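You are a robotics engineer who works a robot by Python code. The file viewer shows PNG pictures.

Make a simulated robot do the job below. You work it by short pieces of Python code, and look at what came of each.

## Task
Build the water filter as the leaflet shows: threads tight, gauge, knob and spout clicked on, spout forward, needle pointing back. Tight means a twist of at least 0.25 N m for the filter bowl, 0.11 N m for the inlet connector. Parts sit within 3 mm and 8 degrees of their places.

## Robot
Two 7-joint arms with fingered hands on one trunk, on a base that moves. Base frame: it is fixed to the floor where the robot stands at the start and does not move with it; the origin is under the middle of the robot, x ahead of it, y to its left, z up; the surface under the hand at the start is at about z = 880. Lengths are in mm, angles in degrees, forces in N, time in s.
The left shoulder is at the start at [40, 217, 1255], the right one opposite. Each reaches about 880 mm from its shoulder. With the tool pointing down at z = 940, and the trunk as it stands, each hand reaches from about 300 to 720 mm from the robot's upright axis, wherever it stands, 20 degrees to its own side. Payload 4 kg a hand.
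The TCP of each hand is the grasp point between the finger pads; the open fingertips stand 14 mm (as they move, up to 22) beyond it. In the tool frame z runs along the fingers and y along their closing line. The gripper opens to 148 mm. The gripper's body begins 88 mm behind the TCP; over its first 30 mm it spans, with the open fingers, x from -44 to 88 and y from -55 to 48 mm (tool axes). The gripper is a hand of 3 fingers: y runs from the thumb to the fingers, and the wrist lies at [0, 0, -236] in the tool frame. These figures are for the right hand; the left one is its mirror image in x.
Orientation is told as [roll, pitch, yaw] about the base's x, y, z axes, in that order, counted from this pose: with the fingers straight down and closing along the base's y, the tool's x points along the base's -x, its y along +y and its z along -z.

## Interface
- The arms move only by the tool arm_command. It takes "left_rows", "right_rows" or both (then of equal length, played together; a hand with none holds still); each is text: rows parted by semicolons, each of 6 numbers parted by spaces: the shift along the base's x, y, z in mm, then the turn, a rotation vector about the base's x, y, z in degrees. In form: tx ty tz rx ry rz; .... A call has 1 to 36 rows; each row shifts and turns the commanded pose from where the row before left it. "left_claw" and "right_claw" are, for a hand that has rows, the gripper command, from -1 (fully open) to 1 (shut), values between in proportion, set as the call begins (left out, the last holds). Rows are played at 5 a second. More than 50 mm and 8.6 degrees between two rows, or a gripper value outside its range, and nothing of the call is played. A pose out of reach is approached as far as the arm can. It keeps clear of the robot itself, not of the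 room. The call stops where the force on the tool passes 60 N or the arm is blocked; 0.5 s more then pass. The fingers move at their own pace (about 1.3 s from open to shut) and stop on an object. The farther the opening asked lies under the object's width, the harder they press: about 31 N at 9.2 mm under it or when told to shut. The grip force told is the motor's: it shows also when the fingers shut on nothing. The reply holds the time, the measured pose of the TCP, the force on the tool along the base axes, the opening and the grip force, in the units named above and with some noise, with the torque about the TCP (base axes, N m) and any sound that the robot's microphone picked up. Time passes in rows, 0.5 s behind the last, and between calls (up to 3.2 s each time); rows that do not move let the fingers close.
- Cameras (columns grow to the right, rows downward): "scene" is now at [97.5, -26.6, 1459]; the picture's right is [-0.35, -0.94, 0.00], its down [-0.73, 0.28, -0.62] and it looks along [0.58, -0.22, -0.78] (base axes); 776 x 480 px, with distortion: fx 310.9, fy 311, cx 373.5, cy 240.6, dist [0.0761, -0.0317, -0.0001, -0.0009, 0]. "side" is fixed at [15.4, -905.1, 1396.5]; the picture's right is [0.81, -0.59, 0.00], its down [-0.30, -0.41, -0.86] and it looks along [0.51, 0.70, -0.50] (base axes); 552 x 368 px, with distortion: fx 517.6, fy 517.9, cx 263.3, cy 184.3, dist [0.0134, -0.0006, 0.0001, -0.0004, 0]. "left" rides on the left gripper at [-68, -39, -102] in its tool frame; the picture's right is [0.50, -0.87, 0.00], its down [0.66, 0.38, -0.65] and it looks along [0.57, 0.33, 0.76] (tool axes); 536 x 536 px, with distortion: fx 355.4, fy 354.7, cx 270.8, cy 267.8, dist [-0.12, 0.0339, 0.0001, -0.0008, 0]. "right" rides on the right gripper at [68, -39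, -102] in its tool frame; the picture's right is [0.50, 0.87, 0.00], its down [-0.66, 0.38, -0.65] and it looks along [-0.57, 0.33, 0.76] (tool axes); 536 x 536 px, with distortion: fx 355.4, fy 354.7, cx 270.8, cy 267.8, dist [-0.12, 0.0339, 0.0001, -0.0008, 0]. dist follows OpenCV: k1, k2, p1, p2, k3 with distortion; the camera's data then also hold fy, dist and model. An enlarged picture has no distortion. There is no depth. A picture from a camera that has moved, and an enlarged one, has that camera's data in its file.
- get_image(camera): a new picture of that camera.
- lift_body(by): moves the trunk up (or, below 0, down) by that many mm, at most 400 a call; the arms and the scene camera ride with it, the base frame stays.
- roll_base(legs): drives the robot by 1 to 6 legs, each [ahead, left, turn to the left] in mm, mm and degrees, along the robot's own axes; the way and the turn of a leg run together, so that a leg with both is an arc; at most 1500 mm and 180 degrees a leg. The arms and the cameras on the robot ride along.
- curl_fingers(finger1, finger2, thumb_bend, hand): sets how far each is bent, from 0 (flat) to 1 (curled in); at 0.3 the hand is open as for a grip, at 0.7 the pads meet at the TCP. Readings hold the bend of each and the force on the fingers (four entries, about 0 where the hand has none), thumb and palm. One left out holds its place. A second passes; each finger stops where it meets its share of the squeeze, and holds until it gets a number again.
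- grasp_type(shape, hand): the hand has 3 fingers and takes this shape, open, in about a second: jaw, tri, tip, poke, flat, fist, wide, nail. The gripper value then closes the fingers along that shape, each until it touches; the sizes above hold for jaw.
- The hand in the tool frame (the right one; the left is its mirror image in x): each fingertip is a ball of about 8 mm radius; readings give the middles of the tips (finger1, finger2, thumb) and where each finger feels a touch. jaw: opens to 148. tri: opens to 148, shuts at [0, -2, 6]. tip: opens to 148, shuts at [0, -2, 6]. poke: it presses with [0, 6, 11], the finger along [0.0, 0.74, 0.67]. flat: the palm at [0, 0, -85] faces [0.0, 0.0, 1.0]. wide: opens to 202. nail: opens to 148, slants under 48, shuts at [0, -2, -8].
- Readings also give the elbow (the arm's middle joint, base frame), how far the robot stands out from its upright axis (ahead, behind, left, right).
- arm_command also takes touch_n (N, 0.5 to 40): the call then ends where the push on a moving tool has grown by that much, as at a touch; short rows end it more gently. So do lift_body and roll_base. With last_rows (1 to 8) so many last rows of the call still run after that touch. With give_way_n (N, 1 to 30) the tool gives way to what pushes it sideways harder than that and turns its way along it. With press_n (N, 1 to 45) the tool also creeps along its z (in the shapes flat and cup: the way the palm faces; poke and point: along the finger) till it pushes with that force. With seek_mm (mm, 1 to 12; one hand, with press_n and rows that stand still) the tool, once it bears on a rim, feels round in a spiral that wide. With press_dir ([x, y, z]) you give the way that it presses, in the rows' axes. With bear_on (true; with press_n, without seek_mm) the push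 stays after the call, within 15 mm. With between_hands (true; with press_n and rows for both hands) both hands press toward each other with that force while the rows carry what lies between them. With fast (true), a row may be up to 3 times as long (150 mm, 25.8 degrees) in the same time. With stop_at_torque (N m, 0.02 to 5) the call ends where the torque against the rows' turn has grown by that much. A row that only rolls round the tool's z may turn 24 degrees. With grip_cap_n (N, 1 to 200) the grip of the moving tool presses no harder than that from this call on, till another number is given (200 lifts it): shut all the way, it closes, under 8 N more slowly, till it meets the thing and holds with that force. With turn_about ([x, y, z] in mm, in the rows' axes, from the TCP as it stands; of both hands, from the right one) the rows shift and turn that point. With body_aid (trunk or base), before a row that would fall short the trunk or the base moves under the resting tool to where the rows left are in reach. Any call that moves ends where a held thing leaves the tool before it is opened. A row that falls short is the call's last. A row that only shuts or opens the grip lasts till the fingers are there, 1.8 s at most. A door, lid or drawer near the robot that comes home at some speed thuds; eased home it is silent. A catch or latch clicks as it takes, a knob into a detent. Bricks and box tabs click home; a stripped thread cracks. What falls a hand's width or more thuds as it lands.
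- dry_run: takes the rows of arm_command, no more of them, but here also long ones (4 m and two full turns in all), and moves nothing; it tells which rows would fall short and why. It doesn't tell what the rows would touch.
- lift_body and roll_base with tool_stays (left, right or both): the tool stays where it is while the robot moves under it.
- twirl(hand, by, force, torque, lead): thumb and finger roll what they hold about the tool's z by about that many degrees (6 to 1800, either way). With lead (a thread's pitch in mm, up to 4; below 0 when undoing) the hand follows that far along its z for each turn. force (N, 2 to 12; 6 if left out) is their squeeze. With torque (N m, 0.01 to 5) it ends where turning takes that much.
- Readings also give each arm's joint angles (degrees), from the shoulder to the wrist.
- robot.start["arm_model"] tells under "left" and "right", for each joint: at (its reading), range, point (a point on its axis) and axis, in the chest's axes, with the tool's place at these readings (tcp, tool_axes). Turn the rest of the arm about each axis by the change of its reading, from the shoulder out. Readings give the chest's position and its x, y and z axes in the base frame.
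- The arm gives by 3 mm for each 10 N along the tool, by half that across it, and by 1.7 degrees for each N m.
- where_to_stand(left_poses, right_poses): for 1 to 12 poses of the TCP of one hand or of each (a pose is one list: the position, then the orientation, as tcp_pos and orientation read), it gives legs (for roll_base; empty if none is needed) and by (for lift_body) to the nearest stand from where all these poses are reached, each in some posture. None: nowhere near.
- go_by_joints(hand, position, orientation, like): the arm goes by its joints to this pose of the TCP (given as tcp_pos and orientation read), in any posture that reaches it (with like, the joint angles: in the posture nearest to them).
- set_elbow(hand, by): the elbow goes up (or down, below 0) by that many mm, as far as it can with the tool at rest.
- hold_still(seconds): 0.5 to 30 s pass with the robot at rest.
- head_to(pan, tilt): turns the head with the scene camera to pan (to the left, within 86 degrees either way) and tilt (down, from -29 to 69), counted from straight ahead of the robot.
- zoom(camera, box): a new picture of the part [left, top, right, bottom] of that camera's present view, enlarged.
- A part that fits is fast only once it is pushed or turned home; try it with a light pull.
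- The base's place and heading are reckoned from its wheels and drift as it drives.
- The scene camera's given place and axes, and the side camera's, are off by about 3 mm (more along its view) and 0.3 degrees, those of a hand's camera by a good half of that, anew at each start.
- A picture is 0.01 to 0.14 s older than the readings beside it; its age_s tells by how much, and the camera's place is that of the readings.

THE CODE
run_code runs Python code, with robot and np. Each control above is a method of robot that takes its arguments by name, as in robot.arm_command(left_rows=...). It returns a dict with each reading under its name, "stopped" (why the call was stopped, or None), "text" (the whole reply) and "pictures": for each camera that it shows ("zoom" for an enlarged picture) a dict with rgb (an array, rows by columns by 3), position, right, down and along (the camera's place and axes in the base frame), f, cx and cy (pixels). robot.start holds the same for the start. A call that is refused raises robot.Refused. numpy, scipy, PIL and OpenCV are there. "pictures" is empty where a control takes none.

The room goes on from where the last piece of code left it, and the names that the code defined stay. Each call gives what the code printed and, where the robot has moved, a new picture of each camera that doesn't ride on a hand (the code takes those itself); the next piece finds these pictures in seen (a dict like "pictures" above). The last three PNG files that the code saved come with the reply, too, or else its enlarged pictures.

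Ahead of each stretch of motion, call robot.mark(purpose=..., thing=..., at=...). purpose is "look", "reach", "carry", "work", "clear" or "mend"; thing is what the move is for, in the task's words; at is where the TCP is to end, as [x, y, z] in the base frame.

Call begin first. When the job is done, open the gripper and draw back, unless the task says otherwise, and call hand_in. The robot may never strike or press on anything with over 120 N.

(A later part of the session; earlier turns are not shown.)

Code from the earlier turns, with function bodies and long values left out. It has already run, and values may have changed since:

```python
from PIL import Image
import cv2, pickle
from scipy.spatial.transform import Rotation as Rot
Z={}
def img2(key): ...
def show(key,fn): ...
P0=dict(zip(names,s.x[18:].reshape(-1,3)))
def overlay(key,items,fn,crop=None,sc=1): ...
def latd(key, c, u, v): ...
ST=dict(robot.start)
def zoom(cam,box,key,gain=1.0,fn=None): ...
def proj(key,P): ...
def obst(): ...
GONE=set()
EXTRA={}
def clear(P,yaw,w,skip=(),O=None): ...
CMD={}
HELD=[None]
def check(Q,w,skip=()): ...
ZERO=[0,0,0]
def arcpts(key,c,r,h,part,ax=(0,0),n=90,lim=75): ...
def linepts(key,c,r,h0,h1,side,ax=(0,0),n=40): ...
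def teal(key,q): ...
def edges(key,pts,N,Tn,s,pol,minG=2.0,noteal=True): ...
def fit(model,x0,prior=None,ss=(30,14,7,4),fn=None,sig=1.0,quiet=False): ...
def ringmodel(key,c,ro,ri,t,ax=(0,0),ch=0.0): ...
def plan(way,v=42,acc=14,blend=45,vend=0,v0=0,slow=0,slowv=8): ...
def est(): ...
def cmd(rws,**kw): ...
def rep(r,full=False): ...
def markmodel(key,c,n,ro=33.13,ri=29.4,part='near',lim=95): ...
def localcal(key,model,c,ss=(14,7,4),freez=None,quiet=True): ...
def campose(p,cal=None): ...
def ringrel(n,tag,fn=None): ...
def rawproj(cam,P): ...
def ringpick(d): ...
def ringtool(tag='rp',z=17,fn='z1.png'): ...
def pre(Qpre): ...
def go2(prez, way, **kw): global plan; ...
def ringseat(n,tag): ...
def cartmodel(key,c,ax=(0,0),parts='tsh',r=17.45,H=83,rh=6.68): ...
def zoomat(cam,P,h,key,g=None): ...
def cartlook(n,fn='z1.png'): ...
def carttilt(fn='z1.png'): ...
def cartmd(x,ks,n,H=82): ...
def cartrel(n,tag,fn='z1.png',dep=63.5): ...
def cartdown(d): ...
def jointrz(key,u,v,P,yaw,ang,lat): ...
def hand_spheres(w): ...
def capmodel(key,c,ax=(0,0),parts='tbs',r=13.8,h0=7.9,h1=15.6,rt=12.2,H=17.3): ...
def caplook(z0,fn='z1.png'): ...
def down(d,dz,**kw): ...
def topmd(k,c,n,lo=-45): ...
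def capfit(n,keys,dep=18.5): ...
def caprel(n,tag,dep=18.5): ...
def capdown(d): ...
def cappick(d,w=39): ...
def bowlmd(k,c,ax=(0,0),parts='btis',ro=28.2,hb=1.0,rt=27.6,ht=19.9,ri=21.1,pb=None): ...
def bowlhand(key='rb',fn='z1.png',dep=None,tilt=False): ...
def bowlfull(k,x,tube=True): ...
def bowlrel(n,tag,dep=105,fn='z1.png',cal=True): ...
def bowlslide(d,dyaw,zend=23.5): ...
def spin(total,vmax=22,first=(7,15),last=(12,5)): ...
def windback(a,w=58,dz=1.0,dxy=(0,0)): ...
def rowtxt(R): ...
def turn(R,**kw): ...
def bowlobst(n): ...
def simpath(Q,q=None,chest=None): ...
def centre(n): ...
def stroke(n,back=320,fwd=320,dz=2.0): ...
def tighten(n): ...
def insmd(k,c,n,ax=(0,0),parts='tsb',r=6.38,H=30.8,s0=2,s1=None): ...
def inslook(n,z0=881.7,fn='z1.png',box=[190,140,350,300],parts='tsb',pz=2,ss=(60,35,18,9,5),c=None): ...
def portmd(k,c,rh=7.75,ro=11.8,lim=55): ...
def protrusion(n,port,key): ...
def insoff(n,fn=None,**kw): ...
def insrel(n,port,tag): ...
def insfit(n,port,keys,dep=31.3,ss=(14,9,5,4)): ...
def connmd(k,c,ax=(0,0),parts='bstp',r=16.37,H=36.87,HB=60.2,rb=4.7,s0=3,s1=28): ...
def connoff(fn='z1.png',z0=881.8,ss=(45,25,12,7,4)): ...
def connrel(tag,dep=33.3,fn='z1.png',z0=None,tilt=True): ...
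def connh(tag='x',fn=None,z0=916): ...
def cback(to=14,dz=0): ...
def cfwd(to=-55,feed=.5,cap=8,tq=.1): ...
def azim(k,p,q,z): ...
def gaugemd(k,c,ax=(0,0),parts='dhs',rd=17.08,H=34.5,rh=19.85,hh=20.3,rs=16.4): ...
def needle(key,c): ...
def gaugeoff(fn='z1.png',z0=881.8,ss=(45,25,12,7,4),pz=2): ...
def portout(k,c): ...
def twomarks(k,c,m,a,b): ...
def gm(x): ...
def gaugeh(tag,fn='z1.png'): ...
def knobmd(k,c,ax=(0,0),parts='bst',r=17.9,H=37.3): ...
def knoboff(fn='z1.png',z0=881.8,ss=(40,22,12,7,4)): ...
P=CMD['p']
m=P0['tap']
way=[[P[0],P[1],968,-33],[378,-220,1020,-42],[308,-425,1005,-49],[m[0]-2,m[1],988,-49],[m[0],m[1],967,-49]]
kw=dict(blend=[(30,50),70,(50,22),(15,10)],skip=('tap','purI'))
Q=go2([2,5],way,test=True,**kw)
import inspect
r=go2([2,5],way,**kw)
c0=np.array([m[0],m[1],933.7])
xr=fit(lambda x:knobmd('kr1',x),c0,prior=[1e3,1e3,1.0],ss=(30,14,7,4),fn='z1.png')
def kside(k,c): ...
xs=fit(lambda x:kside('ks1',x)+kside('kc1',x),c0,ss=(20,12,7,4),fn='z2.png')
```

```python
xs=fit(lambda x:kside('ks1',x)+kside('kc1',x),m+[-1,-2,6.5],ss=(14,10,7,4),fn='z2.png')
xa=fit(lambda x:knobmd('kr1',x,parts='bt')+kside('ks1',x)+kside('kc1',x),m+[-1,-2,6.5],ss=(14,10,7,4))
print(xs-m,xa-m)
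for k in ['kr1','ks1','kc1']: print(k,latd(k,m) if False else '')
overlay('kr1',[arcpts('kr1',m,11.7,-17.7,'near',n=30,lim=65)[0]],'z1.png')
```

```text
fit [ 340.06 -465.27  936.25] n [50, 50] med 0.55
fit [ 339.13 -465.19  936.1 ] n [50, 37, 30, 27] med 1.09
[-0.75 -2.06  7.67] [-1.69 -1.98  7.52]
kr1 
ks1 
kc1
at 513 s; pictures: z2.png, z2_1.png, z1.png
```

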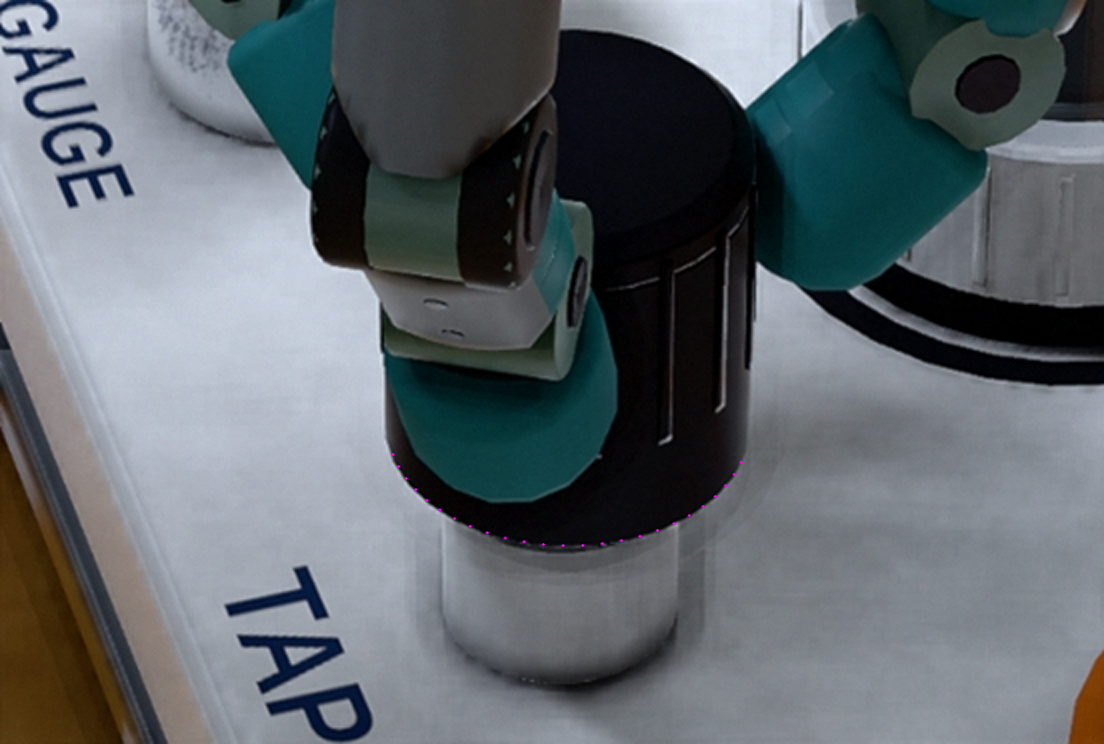

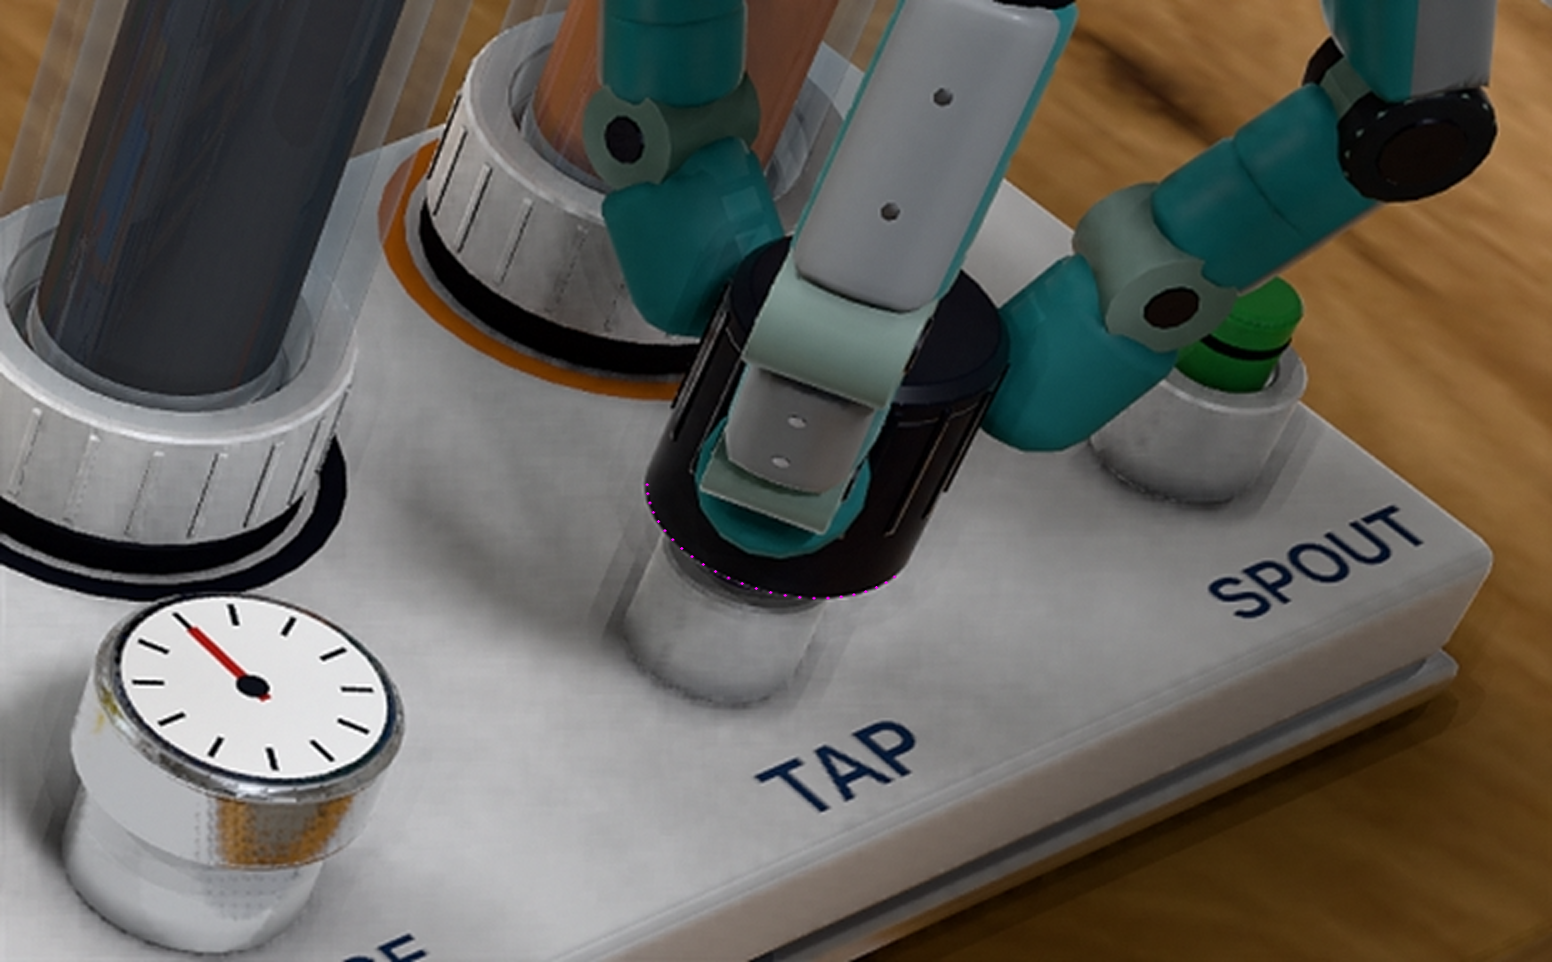

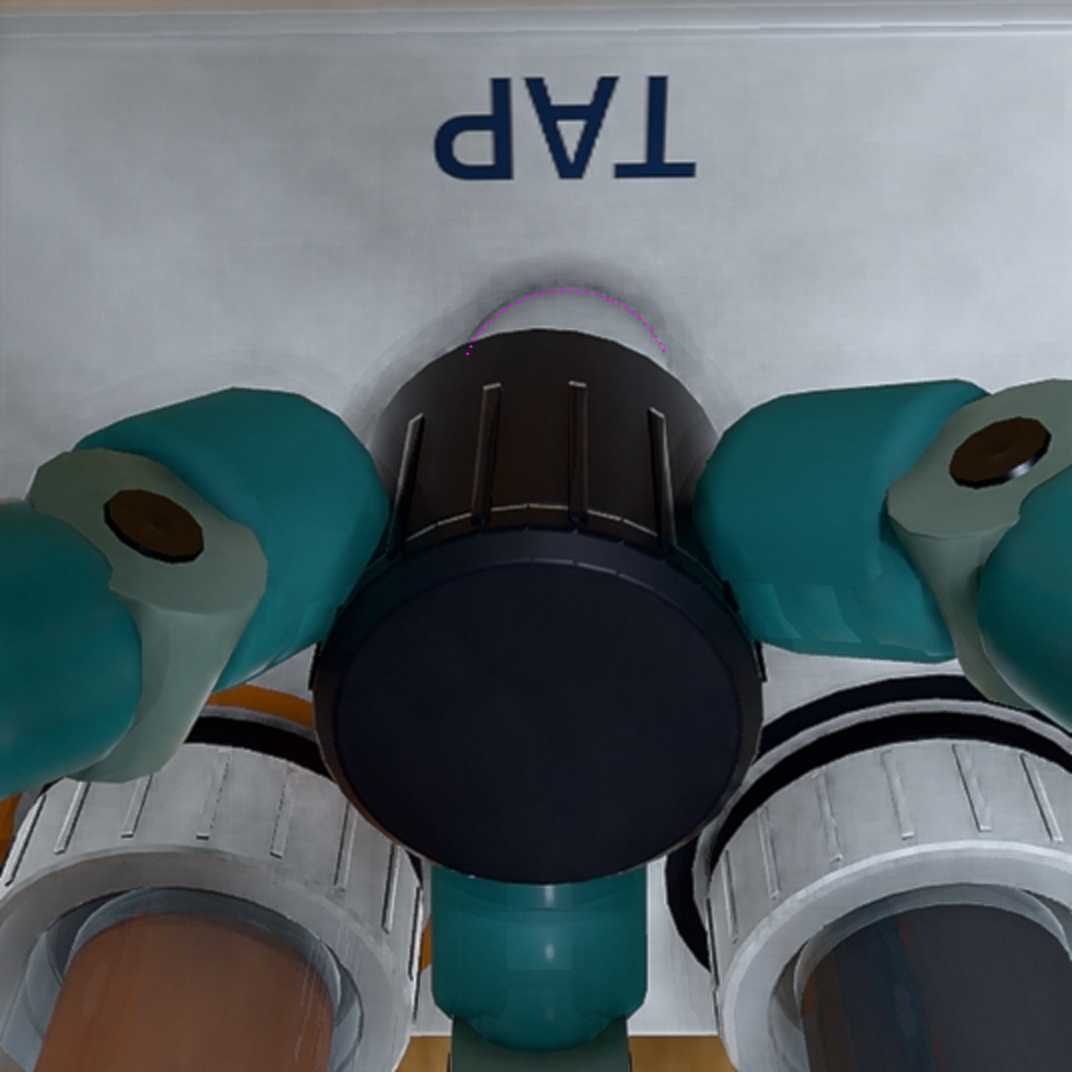

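```python
robot.mark(purpose='work',thing='knob',at=[float(m[0]),float(m[1]),942])
R=[[.6,1.3,-1.4],[.4,.8,-2.0],[0,0,-2.4],[0,0,-2.4]]+[[0,0,-2.6]]*4+[[0,0,-2.0]]*2+[[0,0,-1.6]]*2+[[0,0,-1.0]]
print(sum(r[2] for r in R))
r=cmd(R,touch_n=5)
print(r['text'][-600:])
zoom('right',[150,90,390,330],'kr3')
zoomat('side',m+[0,0,0],40,'ks3')
zoomat('scene',m+[0,0,0],45,'kc3')
```

```text
-26.8
stop: None | clock=515.8 tcp_pos=[341.4, -462.7, 941.4] force=[0.4, -2.2, 4.5] torque=[-0.04, -0.04, 0.07] gripper_width=33.9 grip_force=14.0 joint angles=[55.8, 106.1, -79.8, 87.8, -102.9, 80.3, 97.2] finger forces=[10.0, 12.8, 0.1, 0.0, 13.4, 0.0]
   extra: {'right_touch': [[13.6, 7.5, 5.6], [-17.2, 6.8, 4.8], [-1.3, -17.6, 5.7]], 'heard': 'snap'}
   at [ 340.98 -463.22  942.3 ] [ -0.72  -0.16 -48.88]
ertips: [[18.6, 10.8, 5.0], [-20.0, 11.2, 5.1], [-0.4, -23.0, 4.9]]
right_touch: [[13.6, 7.5, 5.6], [-17.2, 6.8, 4.8], [-1.3, -17.6, 5.7]]
right_joint angles: [55.8, 106.1, -79.8, 87.8, -102.9, 80.3, 97.2]
right_elbow: [103.6, -348.1, 1279.8]
right joints allow a turn about the tool's z of: [70.0, -270.0]
trunk travel left (down, up): [-404.0, 102.0]
robot x, y, heading: [119.6, 229.9, 0.6]
stands out: [450.0, 276.0, 621.0, 752.0]
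chest position: [122.3, 228.1, 1232.8]
chest axes: [[1.0, 0.0055, -0.0023], [-0.0055, 1.0, 0.0008], [0.0023, -0.0008, 1.0]]
head pan, tilt: [-45.9, 49.0]
heard: snap
at 516 s; pictures: scene, side, 1188_zoom.png, 1190_zoom.png, 1192_zoom.png
```

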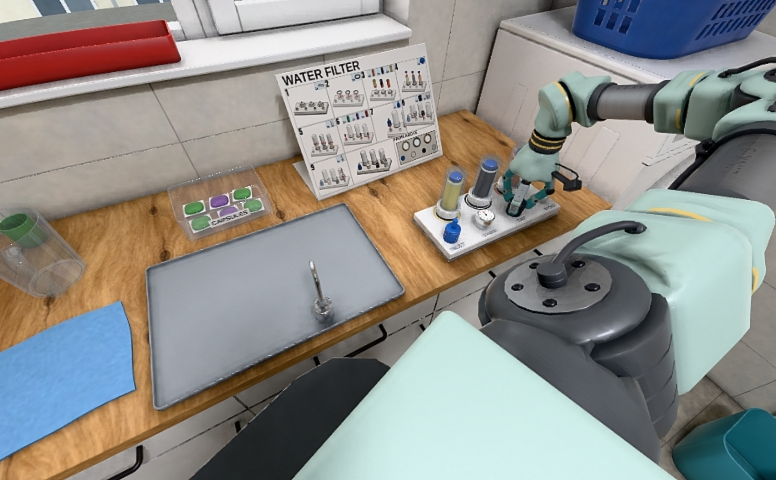

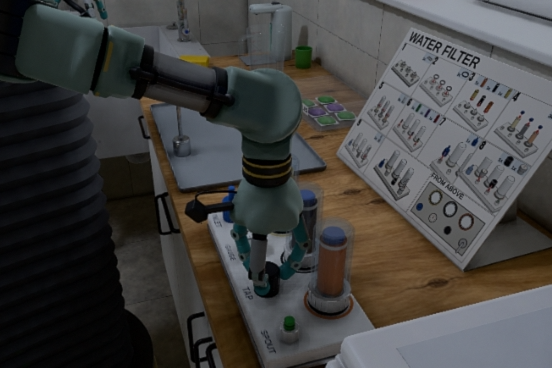

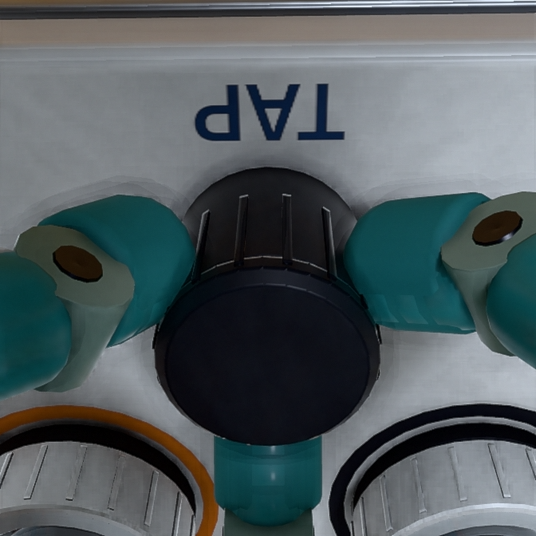

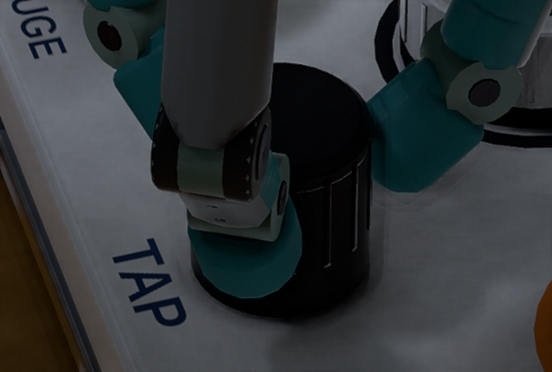

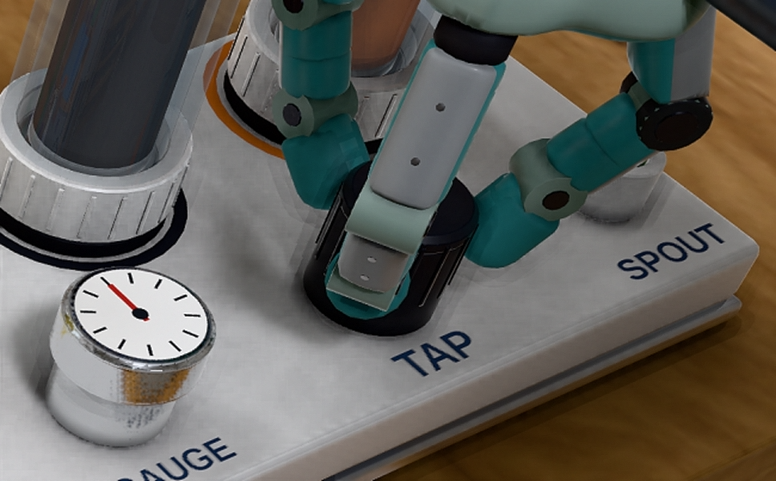

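```python
robot.mark(purpose='work',thing='knob',at=[float(m[0]),float(m[1]),944])
r=cmd([[0,0,.7]]*6,touch_n=2.5)
zoom('right',[150,90,390,330],'kr4')
zoomat('side',m+[0,0,0],40,'ks4')
zoomat('scene',m+[0,0,0],45,'kc4')
for k in ('kr3','kr4'):
    localcal(k,lambda k,c:twomarks(k,c,m,'K','O'),m,freez=False,quiet=False)
    x=fit(lambda x:knobmd(k,x,parts='bt'),m+[0,0,-17.8],ss=(20,12,7,4));print(k,x-m)
for k,k0 in (('ks3','ks1'),('ks4','ks1'),('kc3','kc1'),('kc4','kc1')):
    Z[k]['shot']='L'+k;Z[k]['loc']=Z[k0]['loc']
    x=fit(lambda x:kside(k,[m[0],m[1],x[0]]),[910.8],ss=(10,7,4));print(k,x)
```

```text
stop: stopped in row 6 (right hand): the force on the tool changed by as much as was asked; the commanded pose now lies on the row's line, as far along as the tool got | clock=517.6 tcp_pos=[339.5, -462.0, 942.8] force=[0.1, -1.3, -1.0] torque=[0.0, -0.01, 0.03] gripper_width=32.5 grip_force=13.9 joint angles=[55.6, 106.2, -79.4, 87.8, -102.8, 80.6, 97.0] finger forces=[9.9, 12.1, 0.0, 0.1, 12.6, 0.0]
   extra: {'right_touch': [[13.9, 8.4, 4.7], [-16.4, 6.4, 4.5], [-0.9, -17.8, 5.5]], 'stopped in row 6 (right hand)': "the force on the tool changed by as much as was asked; the commanded pose now lies on the row's line, as far along as the tool got"}
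   at [ 340.42 -462.84  942.74] [ -0.74   0.02 -48.84]
fit [ 341.94 -464.49] n [90, 90, 90, 90] med 0.69
fit [ 339.49 -463.14  911.79] n [50, 39] med 0.45
kr3 [ -1.33   0.07 -16.79]
fit [ 341.45 -464.09] n [90, 90, 90, 90] med 0.53
fit [ 340.68 -463.47  910.56] n [50, 37] med 0.42
kr4 [ -0.13  -0.26 -18.01]
fit [911.46] n [49] med 0.62
ks3 [911.46]
fit [911.49] n [49] med 0.63
ks4 [911.49]
fit [912.04] n [50] med 0.33
kc3 [912.04]
fit [911.99] n [50] med 0.3
kc4 [911.99]
at 518 s; pictures: scene, side, 1197_zoom.png, 1199_zoom.png, 1201_zoom.png
```

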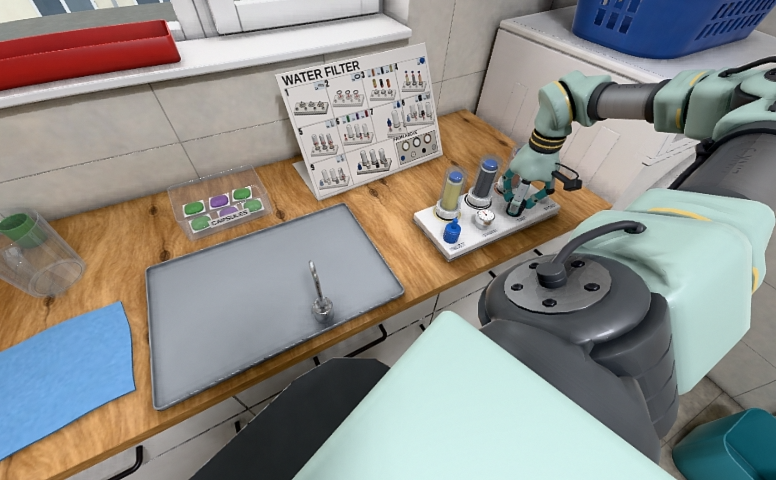

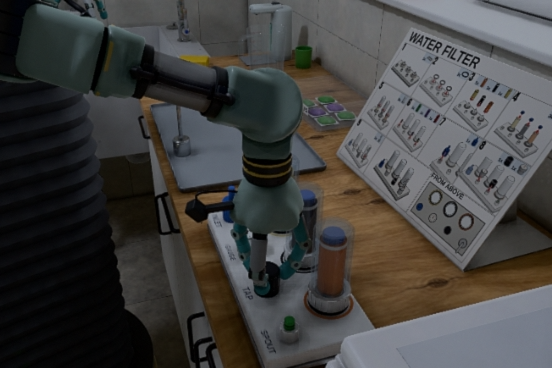

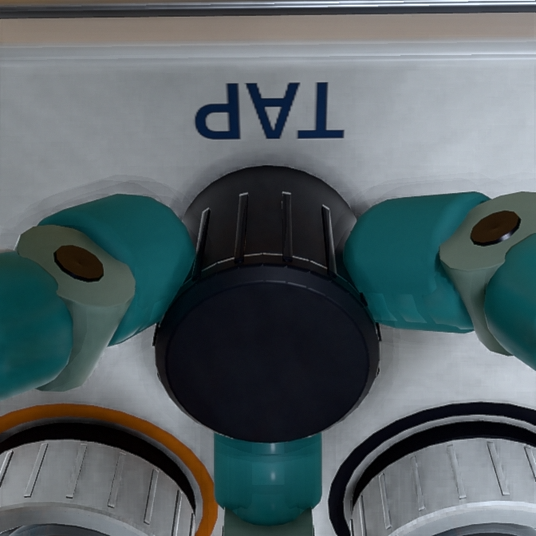

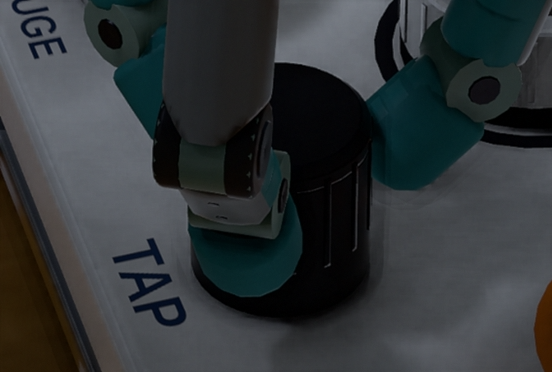

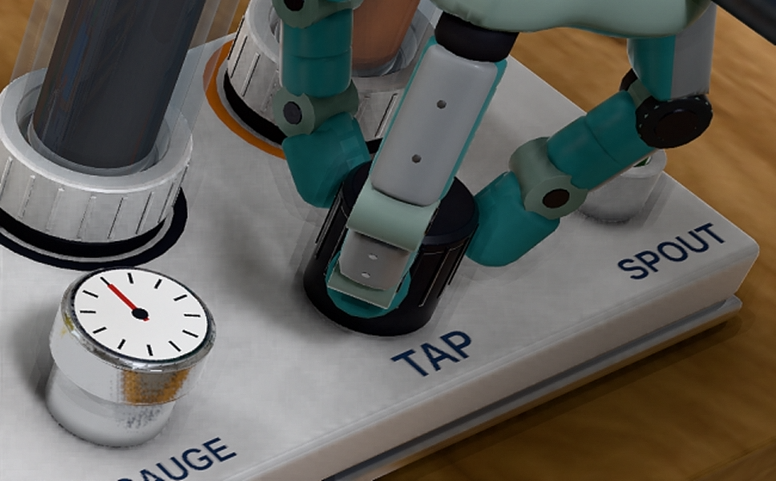

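```python
EXTRA['knobI']=[(m.copy(),18.7,948.5)]
b=P0['spoutB']
zoomat('side',b+[15,-7,30],65,'ss1')
zoomat('scene',b+[15,-7,30],65,'sc1')
zoom('side',[370,130,520,270],'lf1',1.8)
show('ss1','z1.png');show('sc1','z2.png');show('lf1','z3.png')
```

```text
at 518 s; pictures: z1.png, z2.png, z3.png
```

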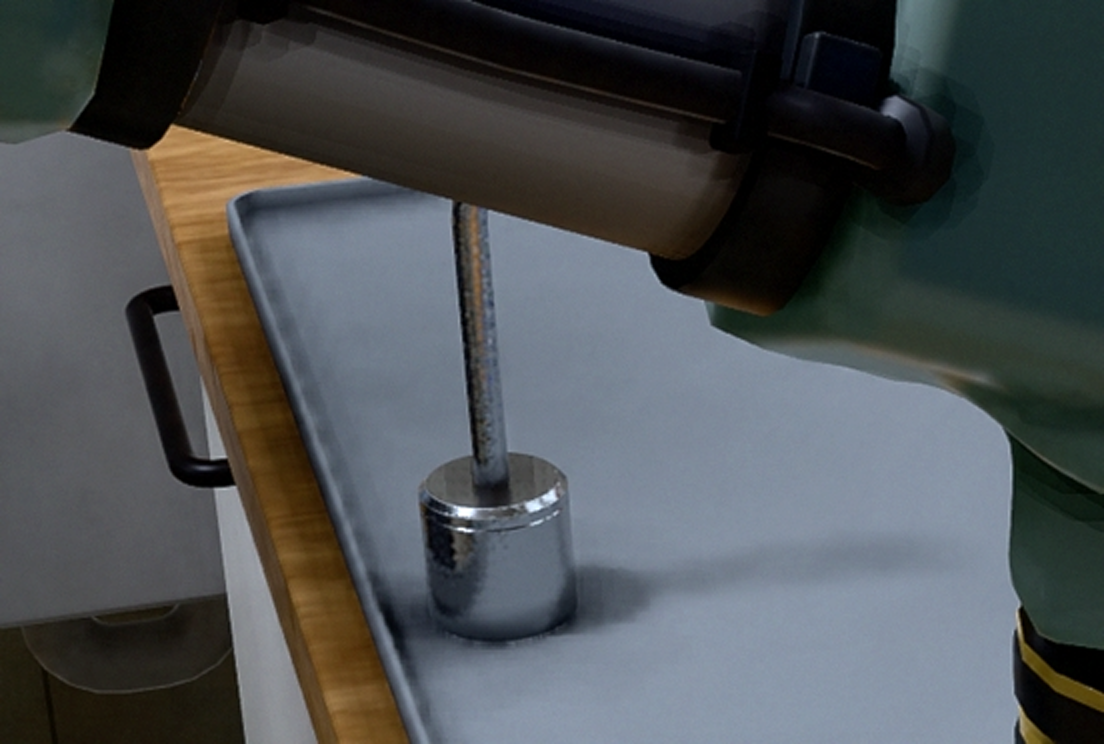

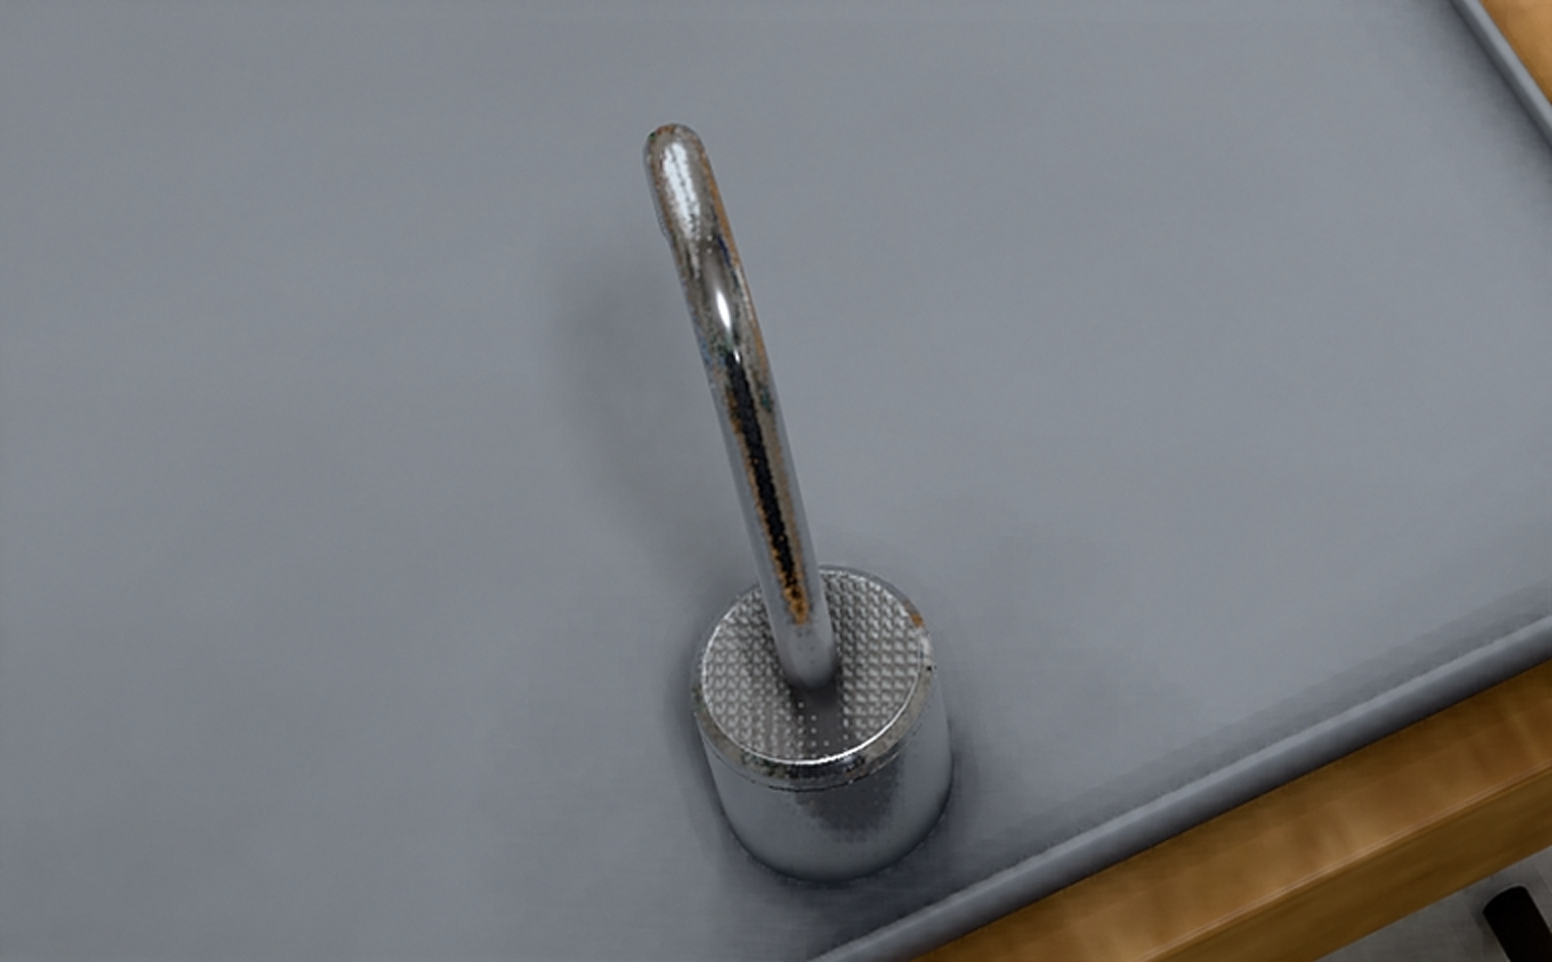

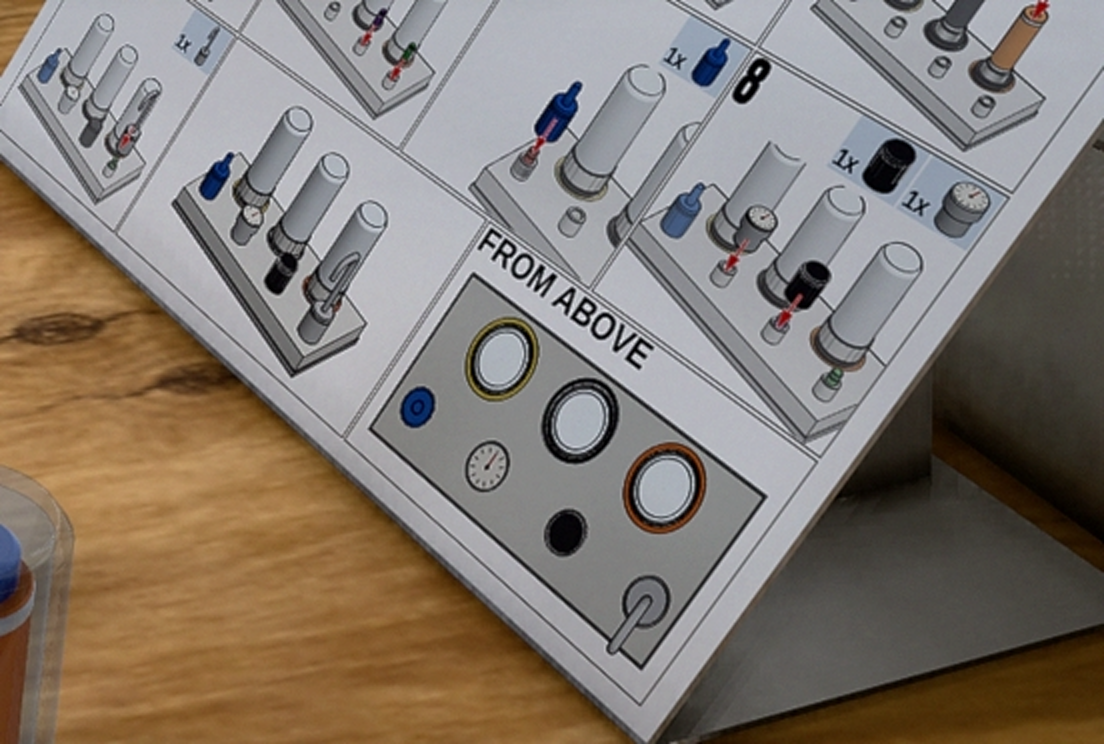

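```python
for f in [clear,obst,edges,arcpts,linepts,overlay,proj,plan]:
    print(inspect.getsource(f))
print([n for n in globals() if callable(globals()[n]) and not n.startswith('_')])
ks=[]
for k,p in Z.items():
    if p.get('cam')=='side':
        try:
            q=proj(k,np.array([b+[20,-8,90],b-[0,0,30]]));h,w=p['rgb'].shape[:2]
            if (q>0).all() and (q[:,0]<w).all() and (q[:,1]<h).all(): ks.append((k,round(p['f']),p['shot']))
        except Exception as e: pass
print(ks)
```

```text
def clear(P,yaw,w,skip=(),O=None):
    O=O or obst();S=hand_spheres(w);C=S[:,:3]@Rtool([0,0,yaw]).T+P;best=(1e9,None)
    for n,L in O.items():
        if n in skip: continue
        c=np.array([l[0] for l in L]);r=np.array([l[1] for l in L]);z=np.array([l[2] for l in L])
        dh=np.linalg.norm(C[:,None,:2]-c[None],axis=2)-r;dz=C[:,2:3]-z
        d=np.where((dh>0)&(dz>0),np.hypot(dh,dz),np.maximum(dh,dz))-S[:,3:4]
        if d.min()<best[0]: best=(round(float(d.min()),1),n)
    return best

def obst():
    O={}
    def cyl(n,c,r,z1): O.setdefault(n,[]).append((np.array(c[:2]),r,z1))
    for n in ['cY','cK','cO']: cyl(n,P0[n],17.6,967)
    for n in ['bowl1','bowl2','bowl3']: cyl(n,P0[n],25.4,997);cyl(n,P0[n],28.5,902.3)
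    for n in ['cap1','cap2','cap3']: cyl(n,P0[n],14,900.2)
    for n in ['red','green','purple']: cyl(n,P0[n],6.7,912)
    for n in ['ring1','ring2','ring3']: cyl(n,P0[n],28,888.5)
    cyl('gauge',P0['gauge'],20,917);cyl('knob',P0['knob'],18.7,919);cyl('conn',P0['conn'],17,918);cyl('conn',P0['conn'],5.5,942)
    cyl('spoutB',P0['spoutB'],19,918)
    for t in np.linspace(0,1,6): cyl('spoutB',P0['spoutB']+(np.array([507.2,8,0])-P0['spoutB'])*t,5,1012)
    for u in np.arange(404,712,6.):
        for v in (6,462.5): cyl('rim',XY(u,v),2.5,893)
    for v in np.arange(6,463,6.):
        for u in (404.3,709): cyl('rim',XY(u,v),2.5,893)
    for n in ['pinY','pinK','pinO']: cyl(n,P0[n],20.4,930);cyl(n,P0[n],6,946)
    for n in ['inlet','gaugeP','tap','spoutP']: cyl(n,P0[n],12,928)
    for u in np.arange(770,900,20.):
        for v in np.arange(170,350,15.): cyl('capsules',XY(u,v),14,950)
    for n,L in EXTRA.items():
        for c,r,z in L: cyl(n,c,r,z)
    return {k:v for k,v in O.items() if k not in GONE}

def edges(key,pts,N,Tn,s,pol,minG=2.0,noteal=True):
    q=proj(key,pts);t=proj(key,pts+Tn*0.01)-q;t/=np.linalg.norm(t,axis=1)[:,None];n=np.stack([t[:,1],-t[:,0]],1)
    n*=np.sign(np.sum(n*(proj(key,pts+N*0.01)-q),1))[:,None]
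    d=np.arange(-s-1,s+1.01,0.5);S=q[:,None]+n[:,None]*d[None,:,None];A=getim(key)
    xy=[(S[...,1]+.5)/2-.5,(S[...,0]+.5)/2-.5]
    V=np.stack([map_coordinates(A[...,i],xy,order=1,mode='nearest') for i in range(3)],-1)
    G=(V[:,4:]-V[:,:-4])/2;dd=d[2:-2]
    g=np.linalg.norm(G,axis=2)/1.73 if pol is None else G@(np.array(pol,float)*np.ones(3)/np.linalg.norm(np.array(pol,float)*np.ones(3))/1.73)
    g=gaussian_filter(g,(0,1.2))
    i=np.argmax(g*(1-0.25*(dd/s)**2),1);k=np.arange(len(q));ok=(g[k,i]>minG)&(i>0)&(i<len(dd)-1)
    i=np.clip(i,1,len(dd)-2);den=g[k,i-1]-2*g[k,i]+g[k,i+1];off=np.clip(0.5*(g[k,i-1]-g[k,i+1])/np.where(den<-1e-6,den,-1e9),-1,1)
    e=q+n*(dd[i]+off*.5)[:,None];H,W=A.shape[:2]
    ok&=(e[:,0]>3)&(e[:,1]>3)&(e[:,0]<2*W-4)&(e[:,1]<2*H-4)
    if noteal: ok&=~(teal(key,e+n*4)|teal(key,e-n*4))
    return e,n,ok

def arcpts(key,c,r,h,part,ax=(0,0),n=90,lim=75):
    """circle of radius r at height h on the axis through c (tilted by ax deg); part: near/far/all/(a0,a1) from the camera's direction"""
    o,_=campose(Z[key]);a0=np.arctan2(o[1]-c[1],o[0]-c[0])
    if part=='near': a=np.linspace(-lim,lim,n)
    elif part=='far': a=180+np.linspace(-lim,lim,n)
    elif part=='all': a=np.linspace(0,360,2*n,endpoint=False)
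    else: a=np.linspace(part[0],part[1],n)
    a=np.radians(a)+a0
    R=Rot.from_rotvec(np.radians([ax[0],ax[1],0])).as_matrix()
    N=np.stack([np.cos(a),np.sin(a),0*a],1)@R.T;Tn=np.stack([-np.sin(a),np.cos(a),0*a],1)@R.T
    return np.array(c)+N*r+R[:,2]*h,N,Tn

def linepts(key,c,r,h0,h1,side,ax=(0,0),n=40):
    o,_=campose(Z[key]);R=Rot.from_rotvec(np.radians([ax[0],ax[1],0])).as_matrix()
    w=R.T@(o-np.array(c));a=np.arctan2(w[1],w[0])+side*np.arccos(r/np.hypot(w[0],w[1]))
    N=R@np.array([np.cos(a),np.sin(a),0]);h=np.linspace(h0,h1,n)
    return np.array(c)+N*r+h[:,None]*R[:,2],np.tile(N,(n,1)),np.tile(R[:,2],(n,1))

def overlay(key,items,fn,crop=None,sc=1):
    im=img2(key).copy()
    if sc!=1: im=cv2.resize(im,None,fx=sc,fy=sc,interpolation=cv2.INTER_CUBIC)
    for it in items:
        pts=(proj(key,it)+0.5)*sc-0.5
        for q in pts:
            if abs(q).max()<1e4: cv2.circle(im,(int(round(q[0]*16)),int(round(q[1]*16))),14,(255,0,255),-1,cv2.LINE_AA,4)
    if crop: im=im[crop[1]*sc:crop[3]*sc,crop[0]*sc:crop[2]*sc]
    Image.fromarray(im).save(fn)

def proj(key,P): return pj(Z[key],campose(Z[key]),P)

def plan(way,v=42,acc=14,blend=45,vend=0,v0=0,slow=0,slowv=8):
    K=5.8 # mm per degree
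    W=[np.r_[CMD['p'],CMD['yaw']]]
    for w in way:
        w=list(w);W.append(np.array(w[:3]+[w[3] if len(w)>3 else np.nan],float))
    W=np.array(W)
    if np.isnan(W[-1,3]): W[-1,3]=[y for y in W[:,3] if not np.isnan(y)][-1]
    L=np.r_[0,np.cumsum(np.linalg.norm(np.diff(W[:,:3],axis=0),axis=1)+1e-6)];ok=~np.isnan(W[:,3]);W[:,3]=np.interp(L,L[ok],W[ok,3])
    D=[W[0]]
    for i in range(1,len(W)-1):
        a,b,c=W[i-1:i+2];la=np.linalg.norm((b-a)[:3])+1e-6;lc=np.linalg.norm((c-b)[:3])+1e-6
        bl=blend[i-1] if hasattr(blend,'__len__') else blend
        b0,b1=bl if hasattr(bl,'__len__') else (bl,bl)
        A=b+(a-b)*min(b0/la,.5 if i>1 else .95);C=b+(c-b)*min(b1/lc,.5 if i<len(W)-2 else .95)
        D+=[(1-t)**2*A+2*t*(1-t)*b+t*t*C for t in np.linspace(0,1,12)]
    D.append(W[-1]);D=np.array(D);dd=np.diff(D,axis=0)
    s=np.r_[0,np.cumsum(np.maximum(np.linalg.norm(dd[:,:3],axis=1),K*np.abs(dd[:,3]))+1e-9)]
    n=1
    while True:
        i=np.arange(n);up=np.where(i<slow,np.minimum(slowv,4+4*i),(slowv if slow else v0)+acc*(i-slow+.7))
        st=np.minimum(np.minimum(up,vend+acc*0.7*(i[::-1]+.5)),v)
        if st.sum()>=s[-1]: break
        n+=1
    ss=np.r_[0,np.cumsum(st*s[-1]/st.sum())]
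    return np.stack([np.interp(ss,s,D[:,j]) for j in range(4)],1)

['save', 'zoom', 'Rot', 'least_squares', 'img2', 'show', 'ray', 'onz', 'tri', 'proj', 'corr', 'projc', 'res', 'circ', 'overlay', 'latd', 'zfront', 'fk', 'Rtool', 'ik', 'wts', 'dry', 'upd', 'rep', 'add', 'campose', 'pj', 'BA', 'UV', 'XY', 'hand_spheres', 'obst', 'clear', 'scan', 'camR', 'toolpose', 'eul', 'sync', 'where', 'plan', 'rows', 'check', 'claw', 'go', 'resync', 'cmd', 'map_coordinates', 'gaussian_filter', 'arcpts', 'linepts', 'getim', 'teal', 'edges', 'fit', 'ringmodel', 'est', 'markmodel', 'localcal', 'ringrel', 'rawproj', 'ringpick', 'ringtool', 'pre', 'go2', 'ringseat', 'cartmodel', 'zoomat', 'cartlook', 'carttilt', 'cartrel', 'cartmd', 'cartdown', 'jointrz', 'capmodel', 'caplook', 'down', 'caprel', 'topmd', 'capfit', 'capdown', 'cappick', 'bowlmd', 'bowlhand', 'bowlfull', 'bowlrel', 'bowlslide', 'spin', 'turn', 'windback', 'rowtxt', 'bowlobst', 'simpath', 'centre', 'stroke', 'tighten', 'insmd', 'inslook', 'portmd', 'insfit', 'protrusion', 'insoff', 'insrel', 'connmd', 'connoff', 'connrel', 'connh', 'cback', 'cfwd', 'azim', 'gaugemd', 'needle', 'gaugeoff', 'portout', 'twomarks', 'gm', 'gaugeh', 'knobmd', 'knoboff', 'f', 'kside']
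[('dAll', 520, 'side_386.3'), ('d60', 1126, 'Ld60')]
at 518 s; pictures: none, as the robot has not moved
```

```python
cands=[]
for k,p in Z.items():
    try:
        q=proj(k,np.array([b+[20,-8,100],b+[42,-18,60],b+[0,0,20]]));h,w=p['rgb'].shape[:2]
        o,R_=campose(p)
        if (q>0).all() and (q[:,0]<2*w).all() and (q[:,1]<2*h).all() and (b-o)@np.array(p['along'])>0: cands.append((k,p.get('cam'),round(p['f']/np.linalg.norm(b-o),1),p['shot']))
    except Exception as e: pass
print(cands)
```

```text
[('sA', 'scene', np.float64(1.5), 'scene0'), ('sB', 'scene', np.float64(1.5), 'scene0'), ('rA', 'right', np.float64(1.8), 'right0'), ('rB', 'right', np.float64(2.4), 'right0'), ('sAll', 'scene', np.float64(0.5), 'scene_386.3'), ('dAll', 'side', np.float64(0.5), 'side_386.3'), ('s2A', 'scene', np.float64(1.6), 'scene1'), ('s2B', 'scene', np.float64(1.8), 'scene1'), ('r2', 'right', np.float64(1.0), 'right1'), ('r2B', 'right', np.float64(1.8), 'right1'), ('h1', 'scene', np.float64(1.1), 'scene_3.9'), ('d3', 'side', np.float64(1.1), 'side_7.3'), ('tmp3', 'side', np.float64(2.8), 'side_174.0'), ('db2', 'side', np.float64(2.8), 'side_174.0'), ('d60', 'side', np.float64(1.0), 'Ld60'), ('ss1', 'side', np.float64(1.9), 'side_517.6'), ('sc1', 'scene', np.float64(3.1), 'scene_517.6')]
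at 518 s; pictures: none, as the robot has not moved
```

```python
def cropat(k,P,half,fn,sc=2):
    im=img2(k);q=proj(k,np.array([P]))[0];x0,y0=[int(max(0,v-half)) for v in q]
    c=im[y0:int(q[1]+half),x0:int(q[0]+half)];c=cv2.resize(c,None,fx=sc,fy=sc,interpolation=cv2.INTER_CUBIC);Image.fromarray(c).save(fn);print(k,x0,y0)
cropat('db2',b+[20,-8,40],400,'z1.png',1)
cropat('rB',b+[20,-8,40],400,'z2.png',1)
cropat('s2B',b+[20,-8,40],300,'z3.png',1.5)
```

```text
db2 48 92
rB 0 0
s2B 428 316
at 518 s; pictures: z1.png, z2.png, z3.png
```

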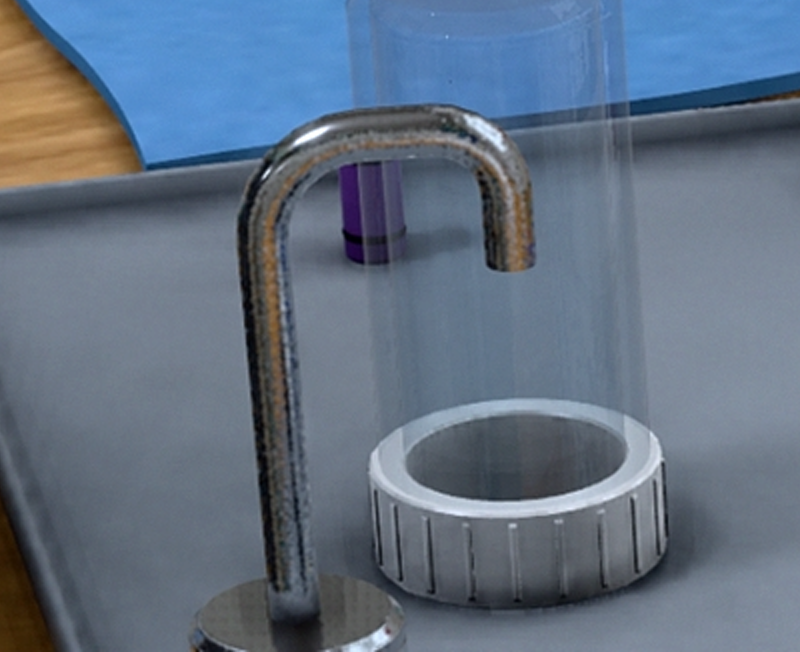

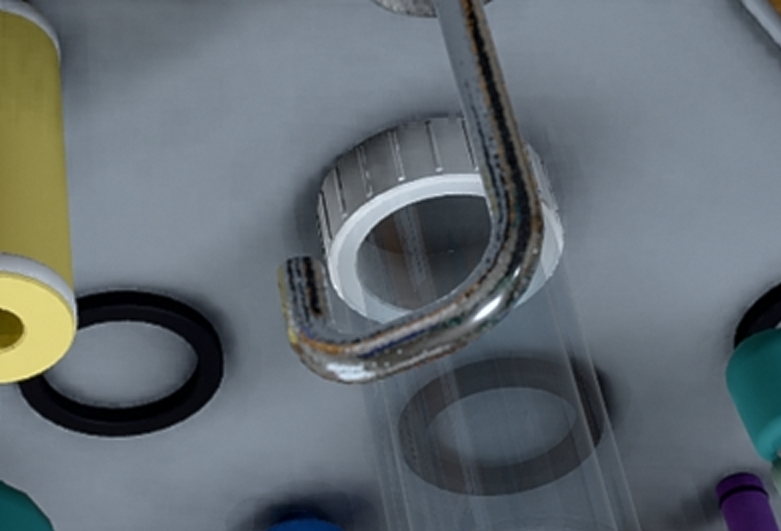

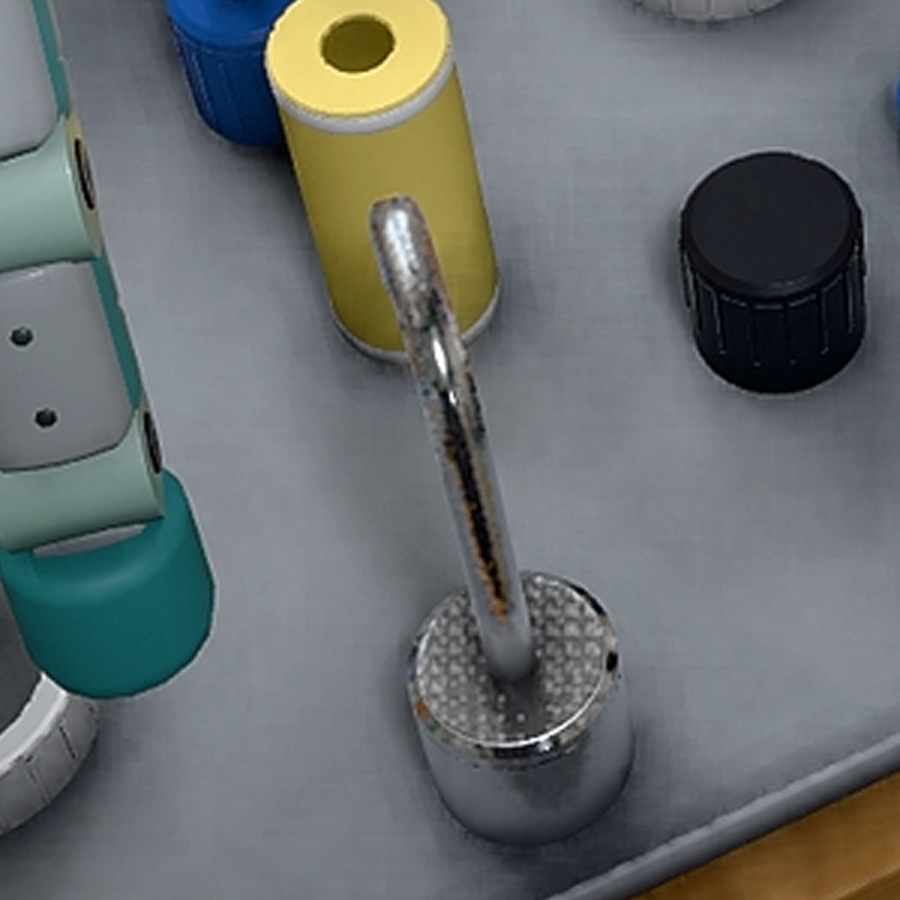

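```python
SP=dict(H=126.,L=44.,R1=17.,R2=10.,He=99.,r=4.5)
def neckline(c,az,ax=(0,0),g=None,h0=42,step=1.5):
    g=g or SP;H,L,R1,R2,He=[g[k] for k in ('H','L','R1','R2','He')]
    P=[];T=[];lab=[]
    for h in np.linspace(h0,H-R1,40): P.append([0,h]);T.append([0,1]);lab.append('v')
    for a in np.linspace(0,np.pi/2,16): P.append([R1-R1*np.cos(a),H-R1+R1*np.sin(a)]);T.append([np.sin(a),np.cos(a)]);lab.append('a')
    for x in np.linspace(R1,L-R2,12): P.append([x,H]);T.append([1,0]);lab.append('h')
    for a in np.linspace(0,np.pi/2,12): P.append([L-R2+R2*np.sin(a),H-R2+R2*np.cos(a)]);T.append([np.cos(a),-np.sin(a)]);lab.append('b')
    for h in np.linspace(H-R2,He+1,12): P.append([L,h]);T.append([0,-1]);lab.append('o')
    R=Rot.from_rotvec(np.radians([ax[0],ax[1],0])).as_matrix();B=np.array([[np.cos(np.radians(az)),np.sin(np.radians(az)),0],[0,0,1]])@R.T
    return np.array(c)+np.array(P)@B,np.array(T)@B,np.array(lab)
def neckmd(k,c,az,ax=(0,0),g=None,parts='vahbo',h0=42):
    g=g or SP;P,T,lab=neckline(c,az,ax,g,h0);s=np.isin(lab,list(parts));P=P[s];T=T[s]
    o,_=campose(Z[k]);w=o-P;w-=T*np.sum(w*T,1)[:,None];d=np.linalg.norm(w,axis=1)[:,None];w/=d;n=np.cross(T,w);q=g['r']/d
    M=[]
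    for sg in (1,-1):
        N=sg*n*np.sqrt(1-q*q)+w*q;M.append((k,(P+N*g['r'],N,T),None))
    return M
def sbasemd(k,c,ax=(0,0),r=18.6,H=36.,parts='bs'):
    M=[]
    if 'b' in parts: M.append((k,arcpts(k,c,r,.3,'near',ax,n=50,lim=70),None))
    if 's' in parts: M+=[(k,linepts(k,c,r,5,30,s,ax,n=24),None) for s in (1,-1)]
    if 't' in parts: M.append((k,arcpts(k,c,r-2,H,'far',ax,n=50,lim=70),None))
    return M
c0=np.array([b[0],b[1],881.8])
for i,k in enumerate(['db2','sc1','rB']):
    overlay(k,[g[0] for _,g,_ in neckmd(k,c0,-25)+sbasemd(k,c0,parts='bst')],'z%d.png'%(i+1))
```

```text
at 518 s; pictures: z1.png, z2.png, z3.png
```

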